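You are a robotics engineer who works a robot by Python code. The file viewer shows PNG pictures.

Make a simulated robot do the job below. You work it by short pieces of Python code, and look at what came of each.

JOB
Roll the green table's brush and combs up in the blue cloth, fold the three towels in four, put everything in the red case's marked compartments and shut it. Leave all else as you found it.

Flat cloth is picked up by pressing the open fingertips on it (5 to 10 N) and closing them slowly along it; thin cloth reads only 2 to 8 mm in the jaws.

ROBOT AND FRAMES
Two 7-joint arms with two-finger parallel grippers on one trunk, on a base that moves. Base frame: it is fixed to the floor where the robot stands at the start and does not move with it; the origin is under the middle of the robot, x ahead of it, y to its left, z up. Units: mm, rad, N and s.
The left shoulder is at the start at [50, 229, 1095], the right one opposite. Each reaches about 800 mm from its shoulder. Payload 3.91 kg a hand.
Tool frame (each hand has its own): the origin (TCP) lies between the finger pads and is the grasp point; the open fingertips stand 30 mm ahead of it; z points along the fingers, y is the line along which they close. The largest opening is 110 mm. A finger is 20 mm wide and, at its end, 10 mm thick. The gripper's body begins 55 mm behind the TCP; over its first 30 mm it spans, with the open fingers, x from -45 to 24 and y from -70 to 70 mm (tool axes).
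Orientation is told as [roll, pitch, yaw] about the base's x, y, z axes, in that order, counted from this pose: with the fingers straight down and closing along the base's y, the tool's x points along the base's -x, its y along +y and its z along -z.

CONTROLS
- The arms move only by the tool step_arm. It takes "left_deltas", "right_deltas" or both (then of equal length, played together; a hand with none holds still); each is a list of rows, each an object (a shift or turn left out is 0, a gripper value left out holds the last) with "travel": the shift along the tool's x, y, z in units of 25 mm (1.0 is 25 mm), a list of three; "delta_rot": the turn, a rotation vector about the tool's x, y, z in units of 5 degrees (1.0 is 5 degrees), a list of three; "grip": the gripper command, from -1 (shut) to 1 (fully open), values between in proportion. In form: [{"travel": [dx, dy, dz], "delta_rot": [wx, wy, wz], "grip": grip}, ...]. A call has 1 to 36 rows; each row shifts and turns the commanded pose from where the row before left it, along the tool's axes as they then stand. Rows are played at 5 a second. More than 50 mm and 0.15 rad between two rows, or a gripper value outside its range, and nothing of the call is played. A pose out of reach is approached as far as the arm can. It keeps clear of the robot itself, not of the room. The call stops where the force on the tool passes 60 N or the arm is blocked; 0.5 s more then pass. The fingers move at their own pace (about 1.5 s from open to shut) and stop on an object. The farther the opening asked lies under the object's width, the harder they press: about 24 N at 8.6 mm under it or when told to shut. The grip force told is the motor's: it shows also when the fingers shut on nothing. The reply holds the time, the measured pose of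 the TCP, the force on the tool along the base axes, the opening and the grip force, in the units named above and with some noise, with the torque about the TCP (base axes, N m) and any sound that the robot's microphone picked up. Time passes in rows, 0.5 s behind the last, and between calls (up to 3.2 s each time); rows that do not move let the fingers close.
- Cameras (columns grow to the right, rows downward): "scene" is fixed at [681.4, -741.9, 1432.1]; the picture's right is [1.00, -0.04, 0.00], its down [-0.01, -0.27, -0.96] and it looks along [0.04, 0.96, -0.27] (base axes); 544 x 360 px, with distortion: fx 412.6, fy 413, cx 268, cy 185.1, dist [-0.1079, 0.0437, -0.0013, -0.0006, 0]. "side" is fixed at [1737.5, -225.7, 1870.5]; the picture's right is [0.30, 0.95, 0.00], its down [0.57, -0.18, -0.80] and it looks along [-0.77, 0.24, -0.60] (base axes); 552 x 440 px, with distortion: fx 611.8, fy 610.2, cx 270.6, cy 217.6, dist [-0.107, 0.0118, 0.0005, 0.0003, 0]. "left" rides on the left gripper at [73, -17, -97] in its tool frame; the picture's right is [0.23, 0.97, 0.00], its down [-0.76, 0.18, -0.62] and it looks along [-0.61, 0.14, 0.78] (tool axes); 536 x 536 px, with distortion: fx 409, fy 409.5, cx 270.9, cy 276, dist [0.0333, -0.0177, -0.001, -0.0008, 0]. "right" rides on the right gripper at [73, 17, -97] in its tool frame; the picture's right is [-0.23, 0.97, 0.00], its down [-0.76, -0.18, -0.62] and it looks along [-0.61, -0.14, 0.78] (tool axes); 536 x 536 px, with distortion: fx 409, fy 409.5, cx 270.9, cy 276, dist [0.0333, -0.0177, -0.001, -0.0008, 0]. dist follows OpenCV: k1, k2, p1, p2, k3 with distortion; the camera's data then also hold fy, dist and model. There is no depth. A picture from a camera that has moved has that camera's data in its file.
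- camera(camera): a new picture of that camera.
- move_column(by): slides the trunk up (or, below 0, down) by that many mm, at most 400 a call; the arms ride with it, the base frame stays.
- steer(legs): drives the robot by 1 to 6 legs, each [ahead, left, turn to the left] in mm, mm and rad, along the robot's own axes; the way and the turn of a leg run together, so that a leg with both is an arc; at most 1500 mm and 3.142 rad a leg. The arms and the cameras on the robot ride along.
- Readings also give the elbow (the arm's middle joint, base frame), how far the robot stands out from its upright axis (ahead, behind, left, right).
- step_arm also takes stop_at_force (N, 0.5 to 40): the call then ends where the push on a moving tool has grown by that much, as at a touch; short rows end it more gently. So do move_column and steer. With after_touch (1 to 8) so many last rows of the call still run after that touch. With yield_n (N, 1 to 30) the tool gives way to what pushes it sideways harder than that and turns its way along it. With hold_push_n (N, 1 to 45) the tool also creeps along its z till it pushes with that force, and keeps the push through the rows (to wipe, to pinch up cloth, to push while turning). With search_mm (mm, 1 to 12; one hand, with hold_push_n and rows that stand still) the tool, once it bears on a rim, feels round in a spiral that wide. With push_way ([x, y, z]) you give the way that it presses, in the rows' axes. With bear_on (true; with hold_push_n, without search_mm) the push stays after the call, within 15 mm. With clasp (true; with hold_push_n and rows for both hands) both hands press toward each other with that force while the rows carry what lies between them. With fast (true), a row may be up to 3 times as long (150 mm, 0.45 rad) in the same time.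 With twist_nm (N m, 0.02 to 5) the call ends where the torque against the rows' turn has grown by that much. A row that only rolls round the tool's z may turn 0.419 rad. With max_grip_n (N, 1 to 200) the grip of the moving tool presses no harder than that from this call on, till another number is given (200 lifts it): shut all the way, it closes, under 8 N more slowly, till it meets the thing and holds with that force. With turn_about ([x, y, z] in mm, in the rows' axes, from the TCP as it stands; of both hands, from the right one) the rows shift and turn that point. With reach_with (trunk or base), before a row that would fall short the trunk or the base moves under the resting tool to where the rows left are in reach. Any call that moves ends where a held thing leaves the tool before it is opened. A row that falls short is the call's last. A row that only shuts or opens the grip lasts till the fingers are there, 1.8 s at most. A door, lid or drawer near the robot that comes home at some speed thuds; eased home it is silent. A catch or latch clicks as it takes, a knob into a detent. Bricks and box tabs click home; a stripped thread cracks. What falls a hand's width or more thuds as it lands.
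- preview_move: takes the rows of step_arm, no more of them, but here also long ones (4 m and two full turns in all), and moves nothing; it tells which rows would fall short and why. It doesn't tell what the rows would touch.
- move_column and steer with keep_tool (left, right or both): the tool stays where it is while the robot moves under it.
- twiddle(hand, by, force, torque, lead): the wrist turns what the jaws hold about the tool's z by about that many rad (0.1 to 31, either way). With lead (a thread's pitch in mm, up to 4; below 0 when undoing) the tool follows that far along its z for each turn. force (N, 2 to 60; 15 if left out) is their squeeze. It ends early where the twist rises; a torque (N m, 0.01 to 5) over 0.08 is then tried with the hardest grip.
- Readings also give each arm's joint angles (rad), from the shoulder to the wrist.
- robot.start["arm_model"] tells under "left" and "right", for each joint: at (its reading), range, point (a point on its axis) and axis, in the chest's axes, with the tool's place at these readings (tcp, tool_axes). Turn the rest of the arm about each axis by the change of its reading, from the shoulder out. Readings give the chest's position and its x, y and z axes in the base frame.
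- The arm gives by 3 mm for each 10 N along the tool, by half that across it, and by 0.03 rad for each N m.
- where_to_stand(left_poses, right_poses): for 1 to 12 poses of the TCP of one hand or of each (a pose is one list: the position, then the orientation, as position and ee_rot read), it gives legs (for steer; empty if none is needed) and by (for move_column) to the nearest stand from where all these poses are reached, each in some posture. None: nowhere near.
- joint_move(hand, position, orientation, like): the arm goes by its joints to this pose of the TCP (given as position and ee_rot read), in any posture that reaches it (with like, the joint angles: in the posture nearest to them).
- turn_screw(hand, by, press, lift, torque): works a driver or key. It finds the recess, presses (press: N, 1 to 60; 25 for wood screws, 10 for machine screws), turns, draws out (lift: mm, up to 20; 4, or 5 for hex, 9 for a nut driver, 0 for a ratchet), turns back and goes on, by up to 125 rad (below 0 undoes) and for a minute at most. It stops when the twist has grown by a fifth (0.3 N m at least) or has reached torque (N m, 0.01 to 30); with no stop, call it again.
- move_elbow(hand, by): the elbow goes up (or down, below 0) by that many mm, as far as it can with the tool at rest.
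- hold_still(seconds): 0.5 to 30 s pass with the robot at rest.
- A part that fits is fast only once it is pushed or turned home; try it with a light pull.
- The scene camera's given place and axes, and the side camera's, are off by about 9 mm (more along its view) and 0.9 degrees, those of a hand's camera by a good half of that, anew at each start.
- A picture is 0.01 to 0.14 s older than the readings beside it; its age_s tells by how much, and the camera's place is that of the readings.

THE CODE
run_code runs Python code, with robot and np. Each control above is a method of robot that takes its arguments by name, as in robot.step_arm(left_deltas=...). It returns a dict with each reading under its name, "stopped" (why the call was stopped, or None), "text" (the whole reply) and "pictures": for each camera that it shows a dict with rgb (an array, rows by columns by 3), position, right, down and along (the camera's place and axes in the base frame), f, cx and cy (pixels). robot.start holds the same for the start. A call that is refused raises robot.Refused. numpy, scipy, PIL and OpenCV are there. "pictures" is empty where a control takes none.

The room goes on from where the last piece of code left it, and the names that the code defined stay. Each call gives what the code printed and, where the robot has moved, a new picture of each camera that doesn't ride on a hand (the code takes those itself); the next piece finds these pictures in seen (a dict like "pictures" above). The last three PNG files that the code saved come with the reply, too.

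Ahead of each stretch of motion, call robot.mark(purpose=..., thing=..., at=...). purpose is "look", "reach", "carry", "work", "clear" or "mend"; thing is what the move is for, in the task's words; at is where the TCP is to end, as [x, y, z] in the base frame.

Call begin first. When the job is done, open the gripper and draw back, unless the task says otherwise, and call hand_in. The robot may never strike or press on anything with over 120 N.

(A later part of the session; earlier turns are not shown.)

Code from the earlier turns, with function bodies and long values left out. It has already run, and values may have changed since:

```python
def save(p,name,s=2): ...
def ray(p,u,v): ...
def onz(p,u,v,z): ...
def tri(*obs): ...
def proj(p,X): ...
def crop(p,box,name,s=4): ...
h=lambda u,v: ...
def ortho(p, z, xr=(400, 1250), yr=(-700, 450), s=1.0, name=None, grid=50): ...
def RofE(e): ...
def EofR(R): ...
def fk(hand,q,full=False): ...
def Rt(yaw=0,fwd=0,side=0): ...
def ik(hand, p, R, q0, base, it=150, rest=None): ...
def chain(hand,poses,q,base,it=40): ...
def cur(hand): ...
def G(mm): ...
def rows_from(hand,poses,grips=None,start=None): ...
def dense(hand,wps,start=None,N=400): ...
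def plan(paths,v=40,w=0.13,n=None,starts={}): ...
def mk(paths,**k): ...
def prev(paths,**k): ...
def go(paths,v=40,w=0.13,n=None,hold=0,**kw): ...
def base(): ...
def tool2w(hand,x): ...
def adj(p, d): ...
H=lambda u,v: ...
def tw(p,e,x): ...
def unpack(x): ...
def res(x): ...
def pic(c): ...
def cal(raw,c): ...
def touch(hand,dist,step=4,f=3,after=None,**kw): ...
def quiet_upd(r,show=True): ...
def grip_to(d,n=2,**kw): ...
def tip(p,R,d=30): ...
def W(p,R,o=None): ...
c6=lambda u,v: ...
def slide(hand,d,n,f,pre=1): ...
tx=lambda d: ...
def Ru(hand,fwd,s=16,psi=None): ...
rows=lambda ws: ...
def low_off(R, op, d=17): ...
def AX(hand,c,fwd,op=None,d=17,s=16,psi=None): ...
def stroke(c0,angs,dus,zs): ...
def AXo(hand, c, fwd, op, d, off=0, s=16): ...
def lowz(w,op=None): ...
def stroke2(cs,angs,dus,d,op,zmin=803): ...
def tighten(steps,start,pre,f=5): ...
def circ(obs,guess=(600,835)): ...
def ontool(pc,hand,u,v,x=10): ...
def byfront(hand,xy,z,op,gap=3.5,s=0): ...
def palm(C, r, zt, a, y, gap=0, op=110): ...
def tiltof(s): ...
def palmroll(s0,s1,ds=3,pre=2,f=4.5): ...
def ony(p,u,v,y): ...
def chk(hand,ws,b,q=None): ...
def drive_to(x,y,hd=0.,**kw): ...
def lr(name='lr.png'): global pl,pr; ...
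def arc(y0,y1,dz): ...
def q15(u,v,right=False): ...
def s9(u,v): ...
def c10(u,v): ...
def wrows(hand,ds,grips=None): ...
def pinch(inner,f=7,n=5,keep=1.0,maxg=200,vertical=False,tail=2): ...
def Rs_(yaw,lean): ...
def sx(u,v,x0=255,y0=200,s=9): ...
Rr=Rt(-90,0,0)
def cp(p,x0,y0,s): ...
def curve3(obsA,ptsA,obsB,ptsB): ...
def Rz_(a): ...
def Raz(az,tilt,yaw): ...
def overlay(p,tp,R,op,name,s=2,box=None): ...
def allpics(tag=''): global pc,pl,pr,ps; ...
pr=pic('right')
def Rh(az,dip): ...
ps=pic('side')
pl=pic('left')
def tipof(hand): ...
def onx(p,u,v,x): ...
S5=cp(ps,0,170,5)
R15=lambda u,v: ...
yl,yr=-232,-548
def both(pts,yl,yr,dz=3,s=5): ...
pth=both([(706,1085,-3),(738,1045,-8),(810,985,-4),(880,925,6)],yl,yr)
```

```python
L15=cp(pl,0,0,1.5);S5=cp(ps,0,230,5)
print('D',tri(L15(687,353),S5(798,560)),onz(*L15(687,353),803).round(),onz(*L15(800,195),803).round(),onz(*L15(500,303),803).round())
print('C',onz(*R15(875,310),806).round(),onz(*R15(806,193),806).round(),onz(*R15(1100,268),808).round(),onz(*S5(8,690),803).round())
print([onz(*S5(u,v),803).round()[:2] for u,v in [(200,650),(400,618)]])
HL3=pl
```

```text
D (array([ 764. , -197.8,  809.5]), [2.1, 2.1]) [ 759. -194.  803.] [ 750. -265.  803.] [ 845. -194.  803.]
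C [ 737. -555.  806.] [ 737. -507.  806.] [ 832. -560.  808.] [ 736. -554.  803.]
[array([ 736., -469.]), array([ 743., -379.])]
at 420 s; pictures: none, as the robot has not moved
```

```python
pts=[(852,914,12),(814,886,21),(787,852,28),(776,824,32)]
pth={'left':[W((x+12*(i+1)/4,-232+16*min(1,(i+1)/2),z),Ru('left',f,5)) for i,(x,z,f) in enumerate(pts)],
     'right':[W((x-11*(i+1)/4,-547,z+3),Ru('right',f,5)) for i,(x,z,f) in enumerate(pts)]}
prev(pth,v=22)
go(pth,v=22,hold=1)
lr();ps=pic('side');crop(ps,(0,280,200,400),'s.png',7)
```

```text
9 rows: every row is in reach
t 422.2 stopped: None base [295.2, -225.0, -0.005] chest z 1096.3
  left [771.5, -213.6, 850.2] [-32.1   4.5  87.4] F [0.3, -0.1, -1.0] open 3.1 grip 24.2 q [ 1.62  0.35 -1.9   1.89 -2.23  1.2   0.16]
  right [748.4, -549.3, 852.4] [ 31.8   4.6 -87.4] F [0.1, 0.6, -0.3] open 2.8 grip 23.7 q [ 1.72  1.35 -2.03  2.12 -2.13  0.86 -0.6 ]
  miss left [-0.7 -0.2  0.9]
  miss right [-0.8  0.3  0.1]
at 422 s; pictures: scene, side, lr.png, s.png
```

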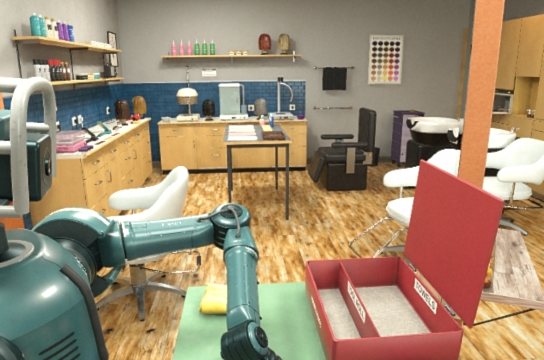

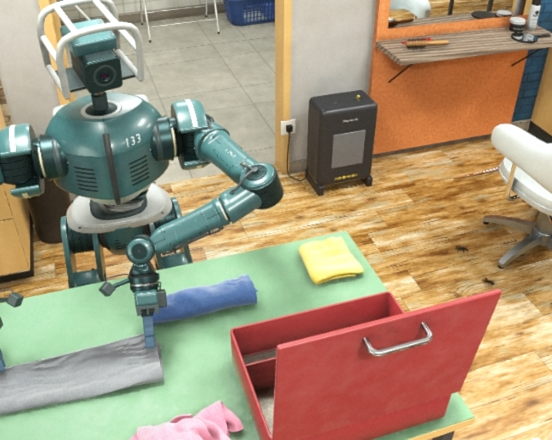

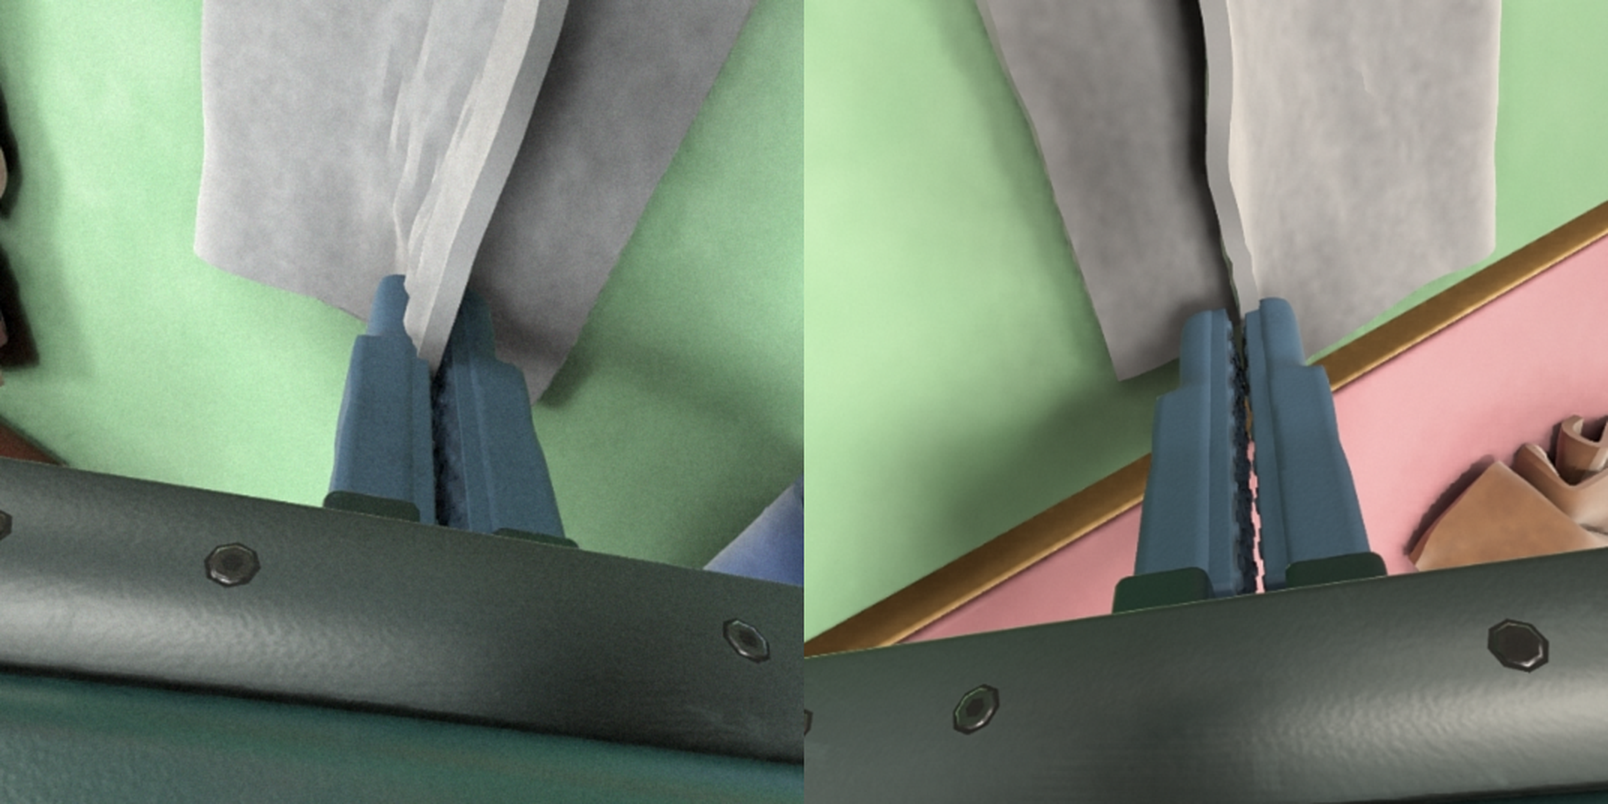

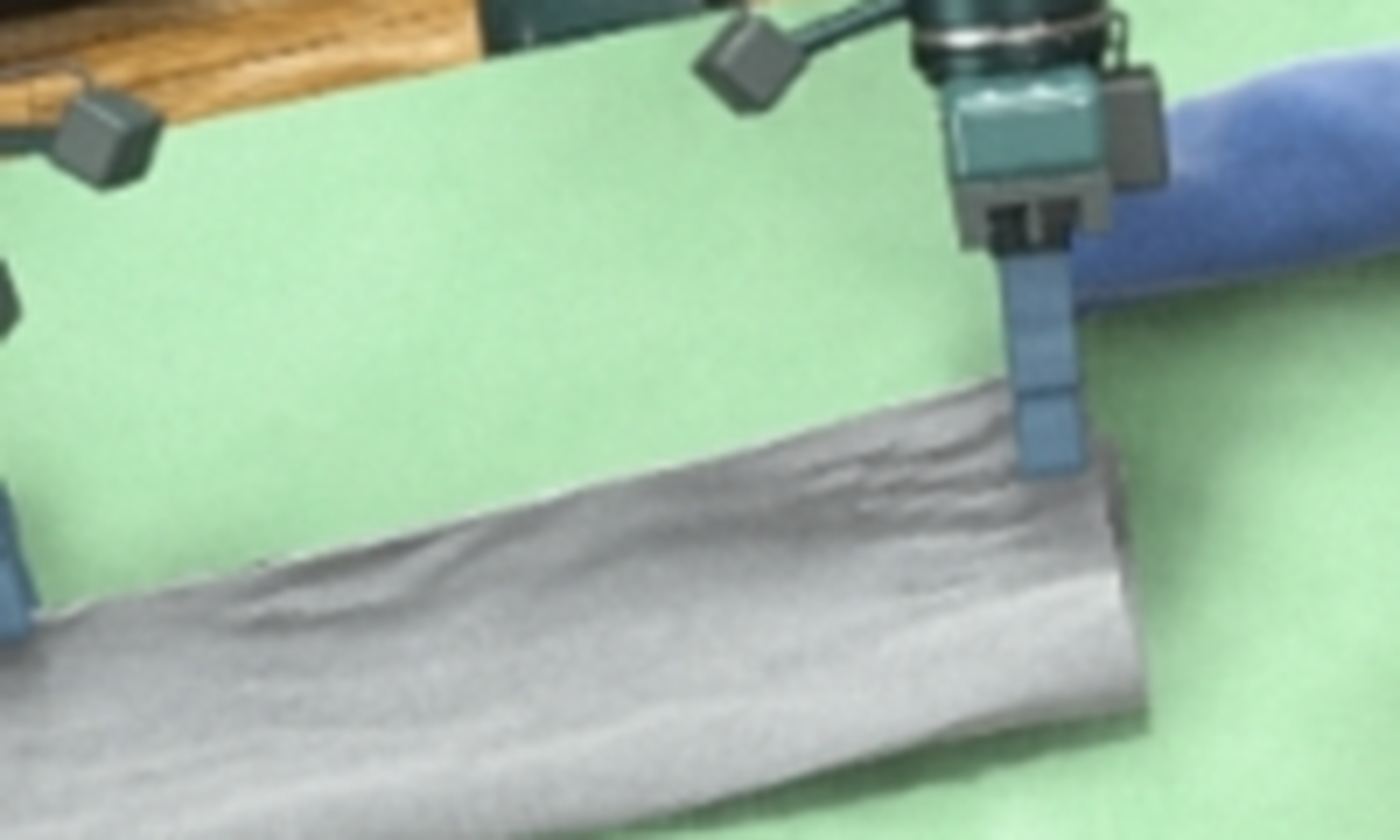

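```python
robot.mark(purpose='clear',thing='grey towel',at=[760,-100,980])
go({'left':[W((786,-215,824),Ru('left',32,5),22),W((770,-213,852),Ru('left',28,5),30),W((765,-205,890),Ru('left',18,4),40)],
    'right':[W((763,-547,827),Ru('right',32,5),22),W((748,-547,855),Ru('right',28,5),30),W((750,-535,892),Ru('right',18,4),50)]},n=7,hold=1)
lr();ps=pic('side');crop(ps,(0,280,200,440),'s.png',6)
```

```text
t 424.1 stopped: None base [295.2, -225.1, -0.005] chest z 1096.0
  left [755.9, -202.8, 919.0] [-18.1   3.8  88.7] F [0.3, 0.4, -0.6] open 40.3 grip 0.1 q [ 1.75  0.39 -1.76  1.85 -1.76  1.31 -0.09]
  right [740.6, -537.5, 921.4] [ 18.2   3.5 -88.7] F [-0.1, -0.3, -0.3] open 50.4 grip 0.1 q [ 1.93  1.25 -1.96  2.06 -1.68  1.21 -0.76]
  miss left [0.1 0.1 0.5]
  miss right [-0.2 -0.4  0.9]
at 424 s; pictures: scene, side, lr.png, s.png
```

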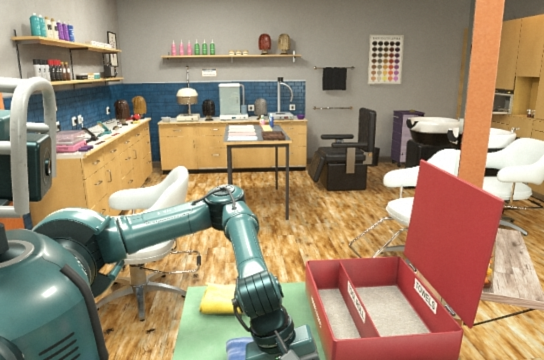

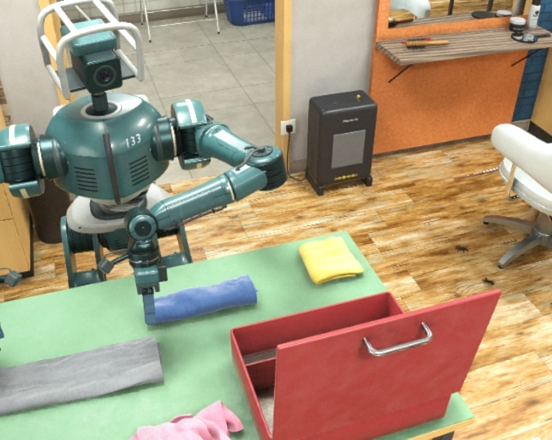

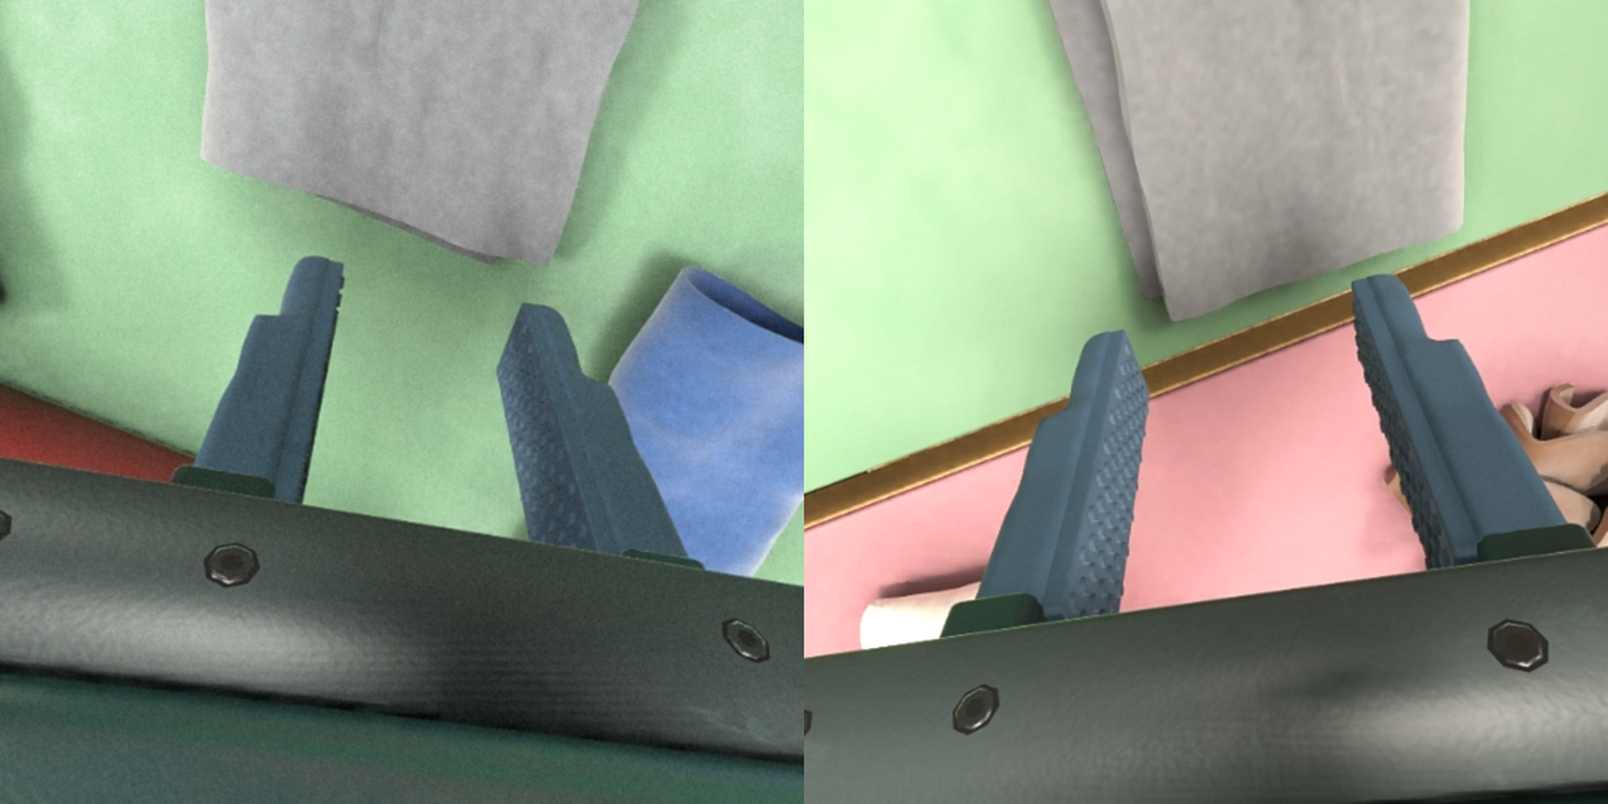

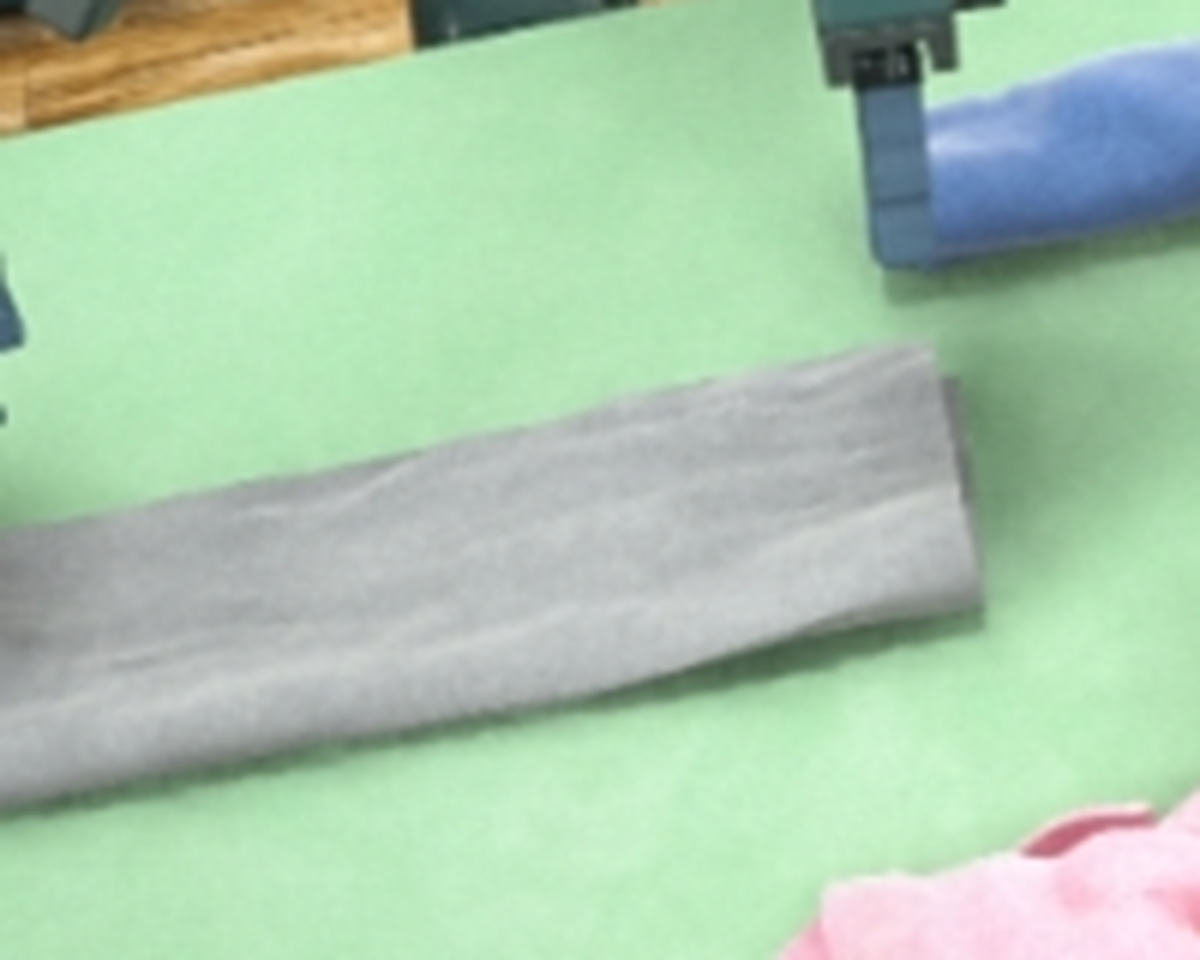

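```python
L15=cp(pl,0,0,1.5);S6=cp(ps,0,280,6)
print('left end',tri(L15(550,266),S6(930,345)),tri(L15(495,262),S6(958,378)),tri(L15(202,158),S6(980,595)))
print('right end',onz(*R15(1172,320),811).round(),onz(*R15(1143,300),806).round(),onz(*R15(1461,228),815).round(),onz(*R15(1330,275),812).round())
print('fold line',[onz(*S6(u,v),808).round()[:2] for u,v in [(980,600),(600,690),(300,745),(0,805)]])
```

```text
left end (array([ 742.5, -203.5,  804.4]), [3.9, 3.9]) (array([ 760.9, -196.8,  802.1]), [2.7, 2.7]) (array([ 873.4, -203.7,  811.2]), [5.0, 5.0])
right end [ 745. -562.  811.] [ 738. -553.  806.] [ 861. -564.  815.] [ 808. -565.  812.]
fold line [array([ 875., -209.]), array([ 876., -345.]), array([ 871., -449.]), array([ 868., -553.])]
at 424 s; pictures: none, as the robot has not moved
```

```python
robot.mark(purpose='reach',thing='grey towel, left end',at=[812,-221,840])
pth={'right':[W((780,-420,900),Ru('right',8,2),58),W((808,-260,875),Ru('right',1,0),58),W((812,-222,817),Rr,58)],
     'left':[W((755,-120,930),Ru('left',10,2),40),W((745,-20,960),Ru('left',5,0),40),W((742,0,965),Ru('left',5,0),40)]}
prev(pth)
go(pth,hold=1)
pr=pic('right');save(pr,'a0.png',1)
pinch({'right':None},f=7,n=9)
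pr=pic('right');save(pr,'a.png',2)
```

```text
10 rows: every row is in reach
t 426.9 stopped: None base [295.2, -225.0, -0.005] chest z 1095.6
  left [739.9, -0.3, 995.3] [-4.8  0.  90.2] F [0.1, -0.1, -0.4] open 40.3 grip 0.2 q [ 1.9   0.92 -1.7   1.9  -1.41  1.59 -0.6 ]
  right [813.8, -222.1, 846.0] [ -0.1  -0.1 -90.3] F [0.1, -0.5, 0.0] open 58.2 grip 0.1 q [ 1.64  0.09 -1.89  1.19 -1.38  1.31 -0.5 ]
  miss right [ 1.8 -0.1 -1. ]
  miss left [ 0.5 -0.3  0.4]
t 430.4 stopped: None base [295.2, -225.1, -0.005] chest z 1095.6
  left [739.6, -0.4, 995.4] [-4.8  0.  90.2] F [0.1, 0.0, -0.5] open 40.3 grip 0.0 q [ 1.9   0.92 -1.7   1.9  -1.41  1.59 -0.6 ]
  right [814.5, -221.7, 837.7] [  0.5   0.  -90.2] F [2.5, -0.6, 7.7] open 12.9 grip 21.9 q [ 1.63  0.09 -1.9   1.19 -1.4   1.29 -0.5 ]
  extra {'left_mean force': [0.11, -0.11, -0.41], 'right_mean force': [0.19, -0.69, 5.4]}
at 430 s; pictures: scene, side, a0.png, a.png
```

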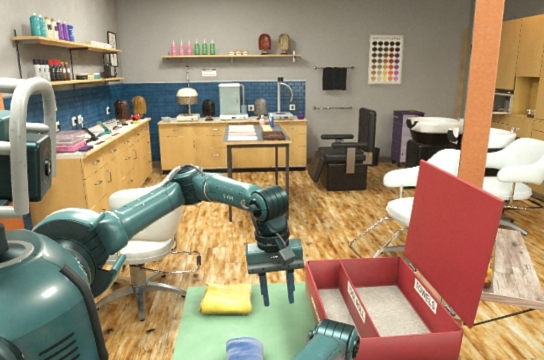

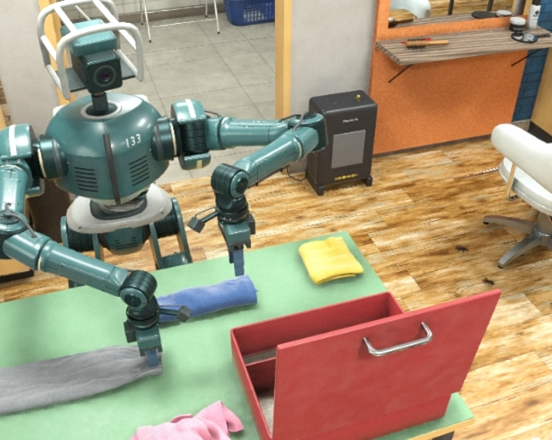

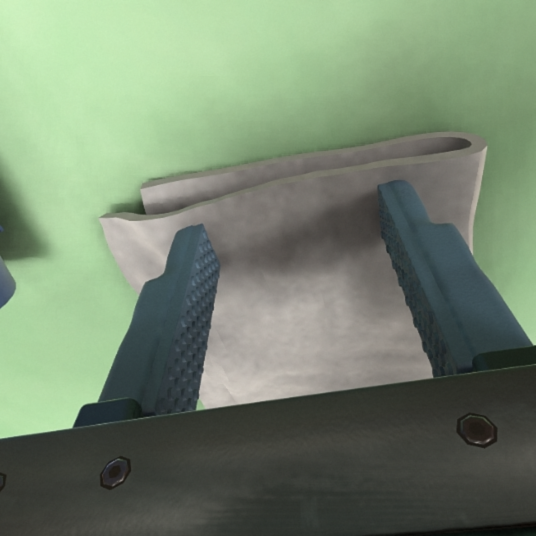

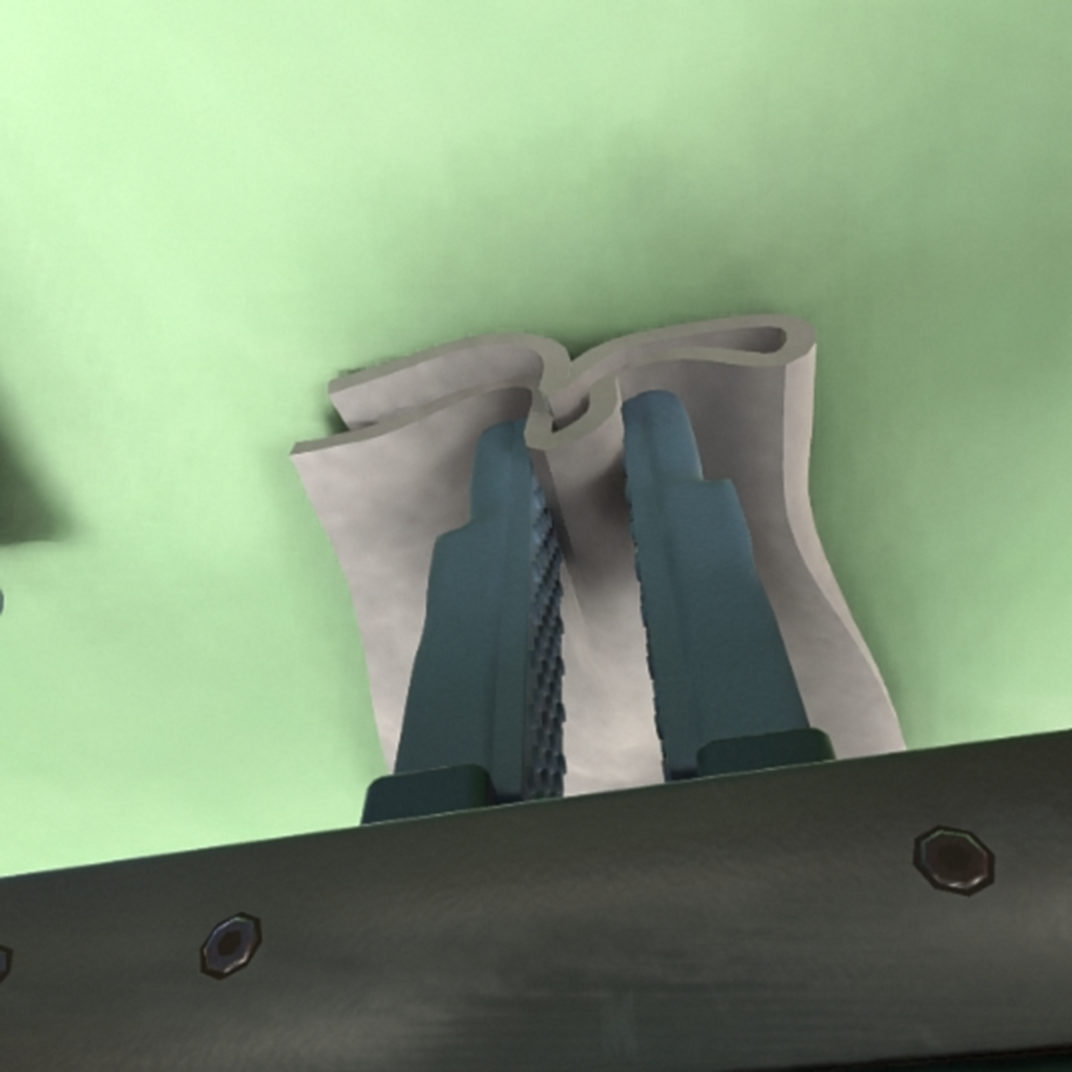

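```python
robot.mark(purpose='work',thing='grey towel, second fold',at=[800,-541,863])
pth={'right':[W((x,y,z),Ru('right',0,s)) for x,y,z,s in [(813,-233,848,18),(810,-286,915,40),(807,-375,945,57),(803,-452,914,65),(801,-497,872,66)]]}
prev(pth,v=30)
go(pth,v=30,hold=1)
lr();ps=pic('side');crop(ps,(0,280,160,440),'s.png',6)
```

```text
15 rows: every row is in reach
t 434.1 stopped: None base [295.2, -225.0, -0.005] chest z 1095.1
  left [739.9, -0.4, 995.2] [-4.8  0.  90.2] F [0.1, -0.1, -0.5] open 40.3 grip 0.0 q [ 1.9   0.92 -1.7   1.9  -1.41  1.59 -0.6 ]
  right [800.6, -524.5, 880.9] [ -1.6  65.8 -91.3] F [0.1, -0.4, -0.7] open 12.6 grip 21.1 q [ 1.11  1.02 -1.28  1.16 -0.57  1.4  -1.7 ]
  miss right [-0.4 -0.1 -3.3]
at 434 s; pictures: scene, side, lr.png, s.png
```

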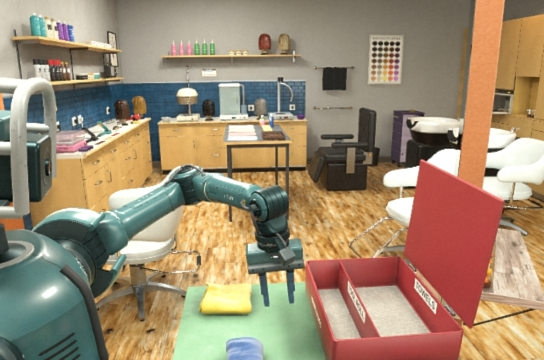

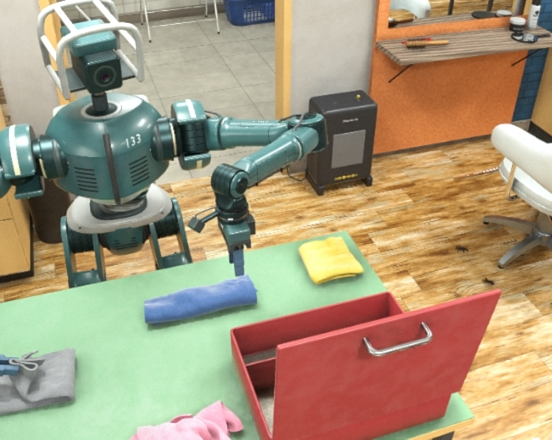

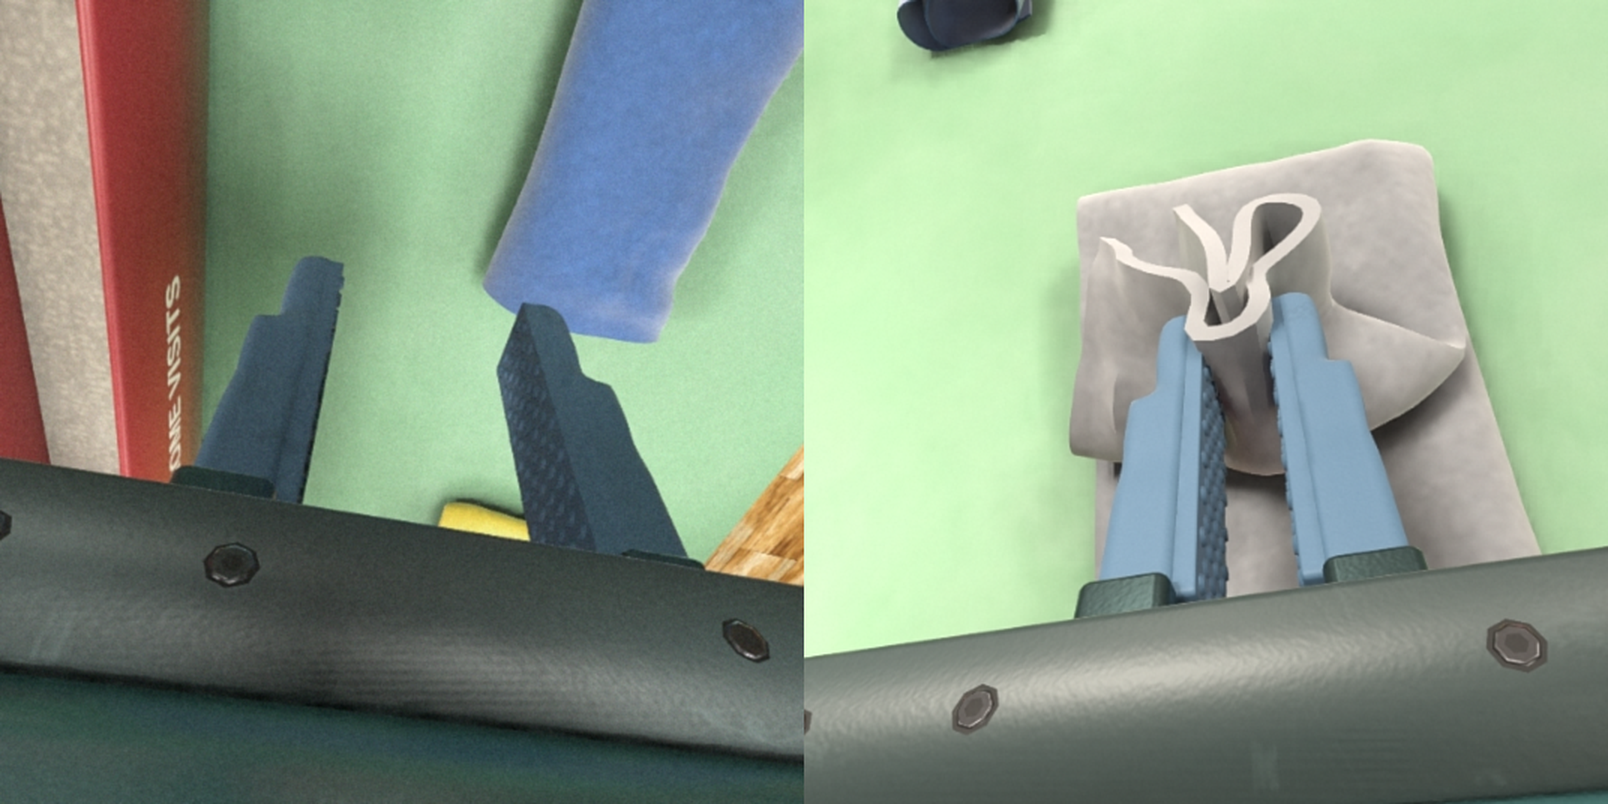

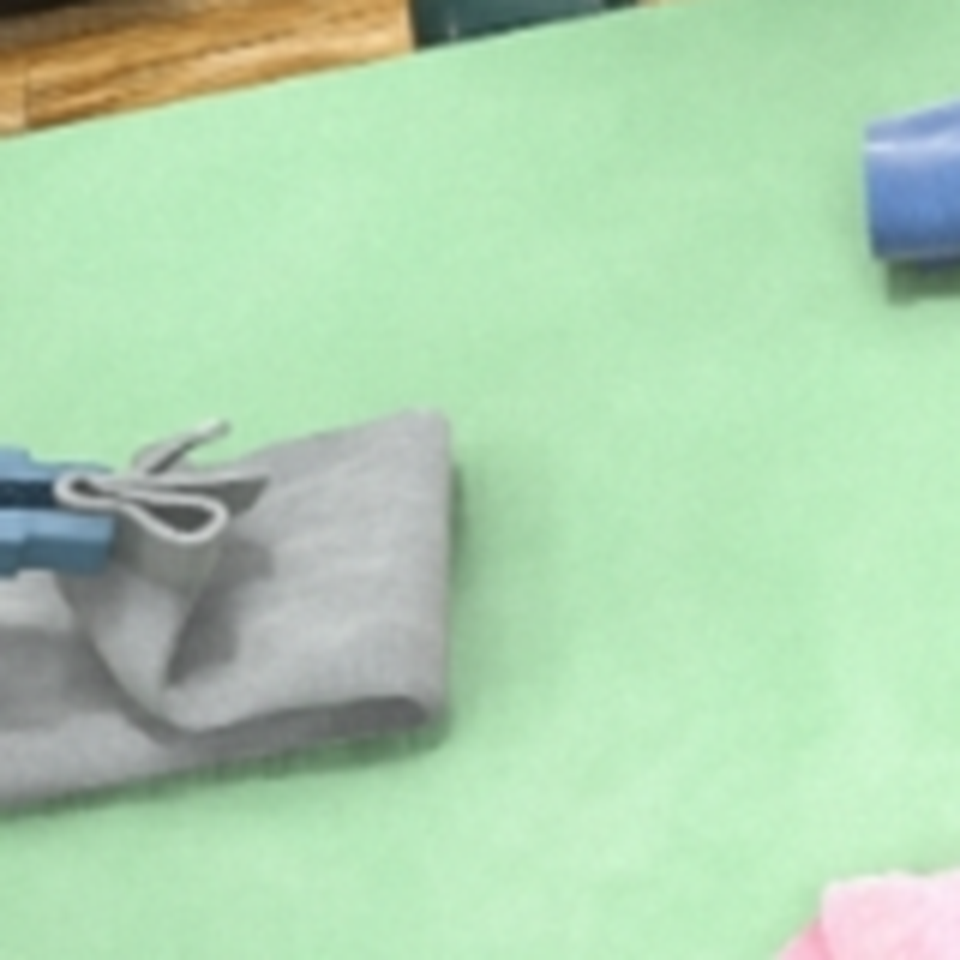

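```python
S6=cp(ps,0,280,6)
print('fold near',tri(R15(1078,200),S6(440,415)),'far',tri(R15(1428,152),S6(443,715)))
print(onz(*S6(448,440),815).round(),onz(*S6(445,715),812).round(),'bend',onz(*S6(170,730),815).round())
```

```text
fold near (array([ 741.8, -389.6,  824.4]), [2.6, 2.6]) far (array([ 872.4, -397.2,  812.5]), [2.7, 2.7])
[ 750. -389.  815.] [ 875. -398.  812.] bend [ 857. -492.  815.]
at 434 s; pictures: none, as the robot has not moved
```

```python
robot.mark(purpose='clear',thing='grey towel',at=[795,-600,925])
pth={'right':[W((801,-503,868),Ru('right',0,70),24),W((801,-512,868),Ru('right',0,72),60),W((800,-545,880),Ru('right',0,68),70),W((796,-572,905),Ru('right',0,56),70)]}
prev(pth,n=8)
go(pth,n=8,hold=2)
lr();ps=pic('side');crop(ps,(0,280,160,440),'s.png',6)
```

```text
8 rows: every row is in reach
t 436.2 stopped: None base [295.2, -225.0, -0.005] chest z 1095.3
  left [739.8, -0.4, 995.2] [-4.8  0.  90.2] F [0.0, -0.2, -0.5] open 40.3 grip 0.0 q [ 1.9   0.92 -1.7   1.9  -1.41  1.59 -0.6 ]
  right [795.3, -596.9, 921.8] [  0.6  56.1 -89.8] F [0.1, -0.6, -0.6] open 70.0 grip 0.2 q [ 1.27  1.11 -1.33  1.09 -0.7   1.54 -1.66]
  extra {'left_mean force': [0.03, -0.13, -0.51], 'right_mean force': [-0.08, -0.3, -0.58]}
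  miss right [-0.7 -0.   0. ]
at 436 s; pictures: scene, side, lr.png, s.png
```

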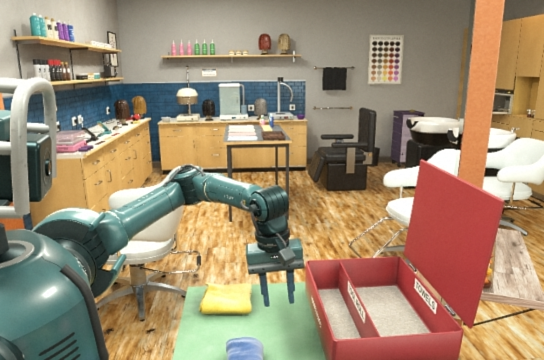

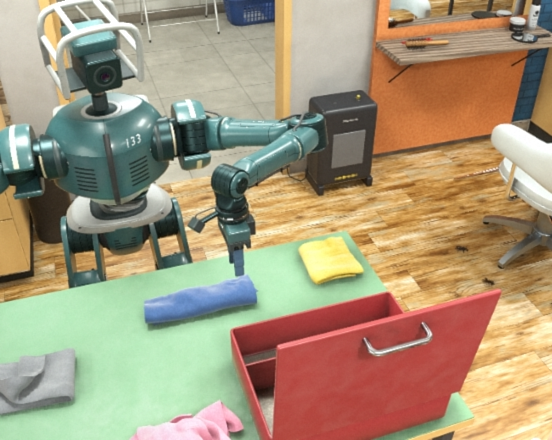

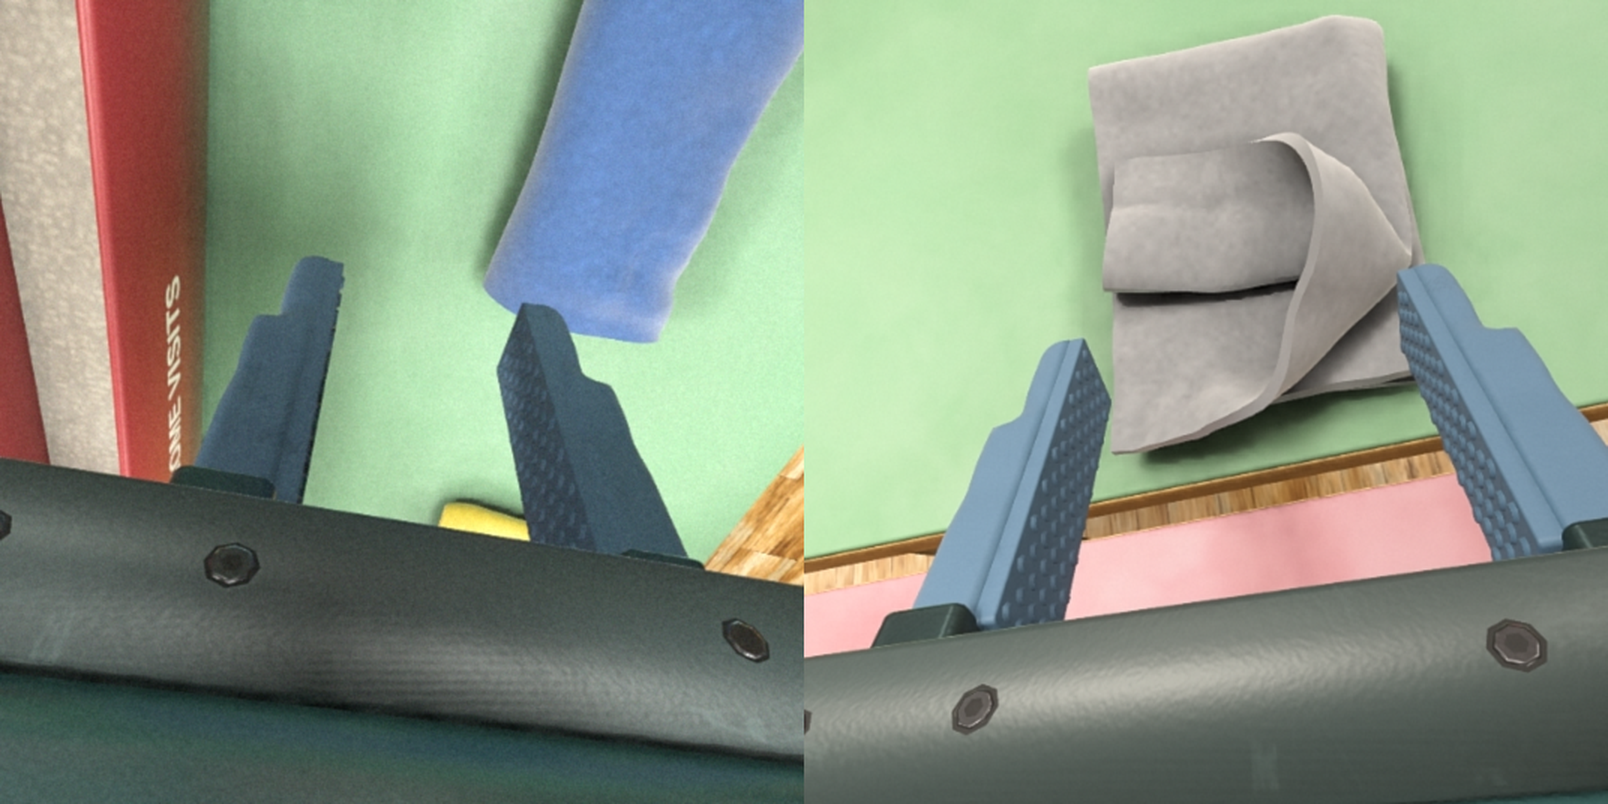

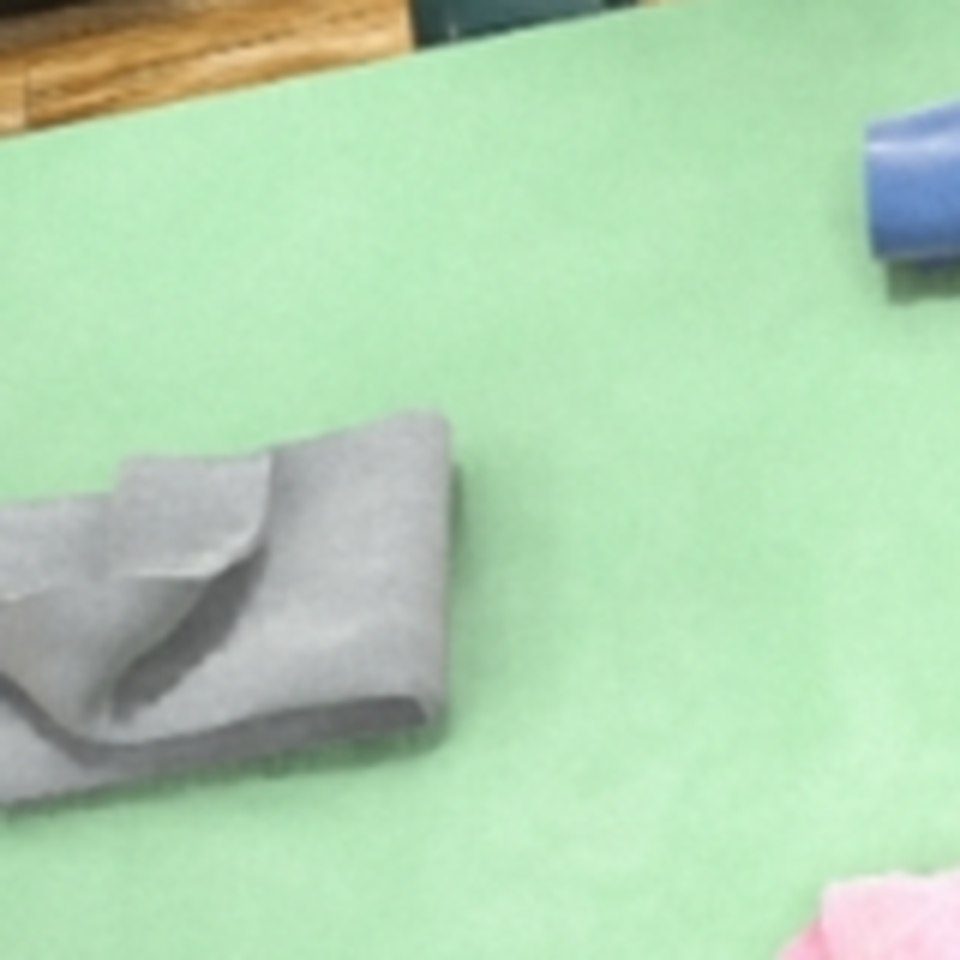

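```python
S6=cp(ps,0,280,6)
crop(pr,(160,0,440,320),'a.png',4)
print('corner',tri(R15(1116,157),S6(268,452)))
curve3(R15,[(1180,155),(1240,143),(1270,135),(1300,142),(1316,190),(1308,260),(1290,340)],S6,[(268,452),(268,520),(245,555),(205,575),(120,578),(60,588),(0,598)])
print('bend near',tri(R15(1104,288),S6(122,465)),'far kink',tri(R15(1410,255),S6(105,725)))
print('inner corner',onz(*R15(1113,453),812).round(),'lower far end',onz(*R15(1410,378),812).round())
```

```text
corner (array([ 753. , -450.7,  835. ]), [2.1, 2.1])
(1180, 155) [268. 502.] (array([ 777. , -452.5,  831.6]), [0.0, 0.0])
(1240, 143) [249. 548.] (array([ 801.6, -458.4,  836.8]), [0.0, 0.0])
(1270, 135) [228. 564.] (array([ 813.1, -464.5,  843.9]), [0.1, 0.1])
(1300, 142) [182. 576.] (array([ 822.3, -478.3,  852.9]), [0.1, 0.1])
(1316, 190) [101. 581.] (array([ 823.4, -504.3,  860.2]), [0.0, 0.0])
(1308, 260) [ 46. 590.] (array([ 816.7, -525.2,  854.2]), [0.0, 0.0])
(1290, 340) [  0. 598.] (array([ 805.7, -545.4,  842. ]), [1.0, 1.0])
bend near (array([ 740.8, -505.1,  830.4]), [1.4, 1.4]) far kink (array([ 855.3, -513.2,  822.1]), [0.6, 0.6])
inner corner [ 731. -565.  812.] lower far end [ 847. -558.  812.]
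at 436 s; pictures: a.png
```

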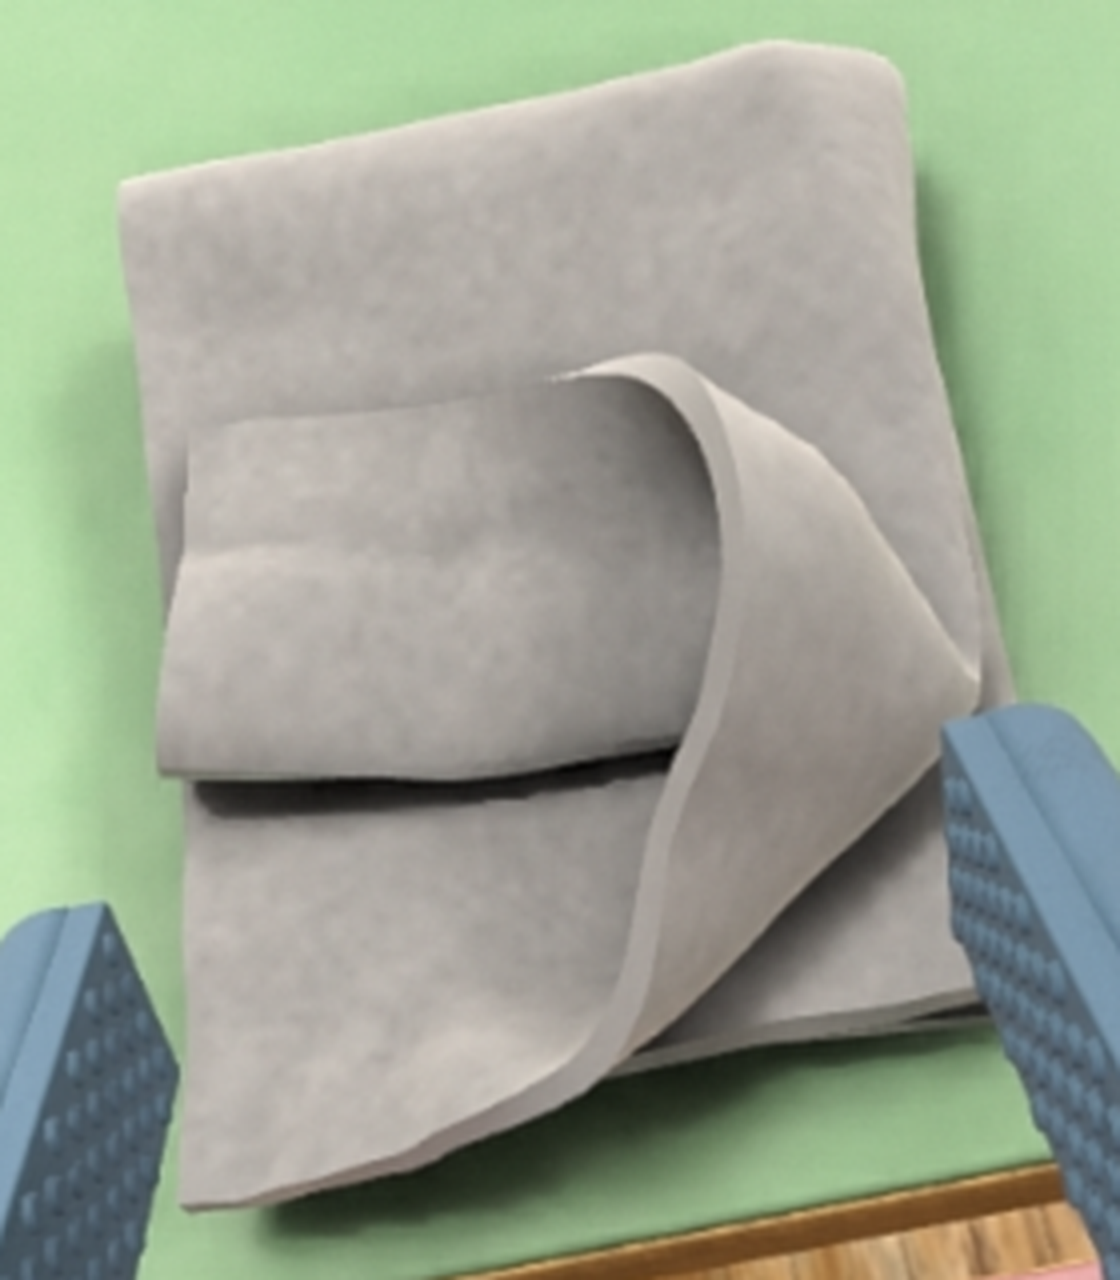

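```python
robot.mark(purpose='mend',thing='grey towel, flopped-back flap',at=[795,-585,866])
pth={'right':[W((796,-490,895),Ru('right',0,25),50),W((796,-432,862),Ru('right',0,3),48),W((796,-430,825),Rr,48)]}
go(pth,v=35)
pr=pic('right');save(pr,'a0.png',1)
pth={'right':[W((796,-470,824),Rr,48),W((796,-530,826),Rr,52),W((796,-588,832),Rr,56)]}
go(pth,v=22,hold=1)
lr();ps=pic('side');crop(ps,(0,280,160,440),'s.png',6)
```

```text
t 438.7 stopped: None base [295.2, -225.0, -0.005] chest z 1095.6
  left [739.9, -0.4, 995.2] [-4.8  0.  90.2] F [0.0, -0.2, -0.4] open 40.3 grip 0.2 q [ 1.9   0.92 -1.7   1.9  -1.41  1.59 -0.6 ]
  right [796.0, -430.1, 854.7] [ -0.3   0.2 -90. ] F [0.0, -0.4, 0.2] open 47.0 grip 0.0 q [ 1.53  0.72 -1.67  1.6  -1.6   1.44 -0.69]
  miss right [ 0.  -0.1 -0.3]
t 440.8 stopped: None base [295.2, -225.0, -0.005] chest z 1095.6
  left [739.9, -0.4, 995.2] [-4.8  0.  90.2] F [0.0, -0.3, -0.4] open 40.3 grip 0.0 q [ 1.9   0.92 -1.7   1.9  -1.41  1.59 -0.6 ]
  right [796.4, -588.2, 863.0] [  0.   -0.1 -89.9] F [0.0, -0.2, -0.1] open 56.0 grip 0.1 q [ 1.52  1.02 -1.64  1.52 -1.59  1.46 -1.08]
  miss right [ 0.4 -0.2  1. ]
at 441 s; pictures: scene, side, a0.png, lr.png, s.png
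```

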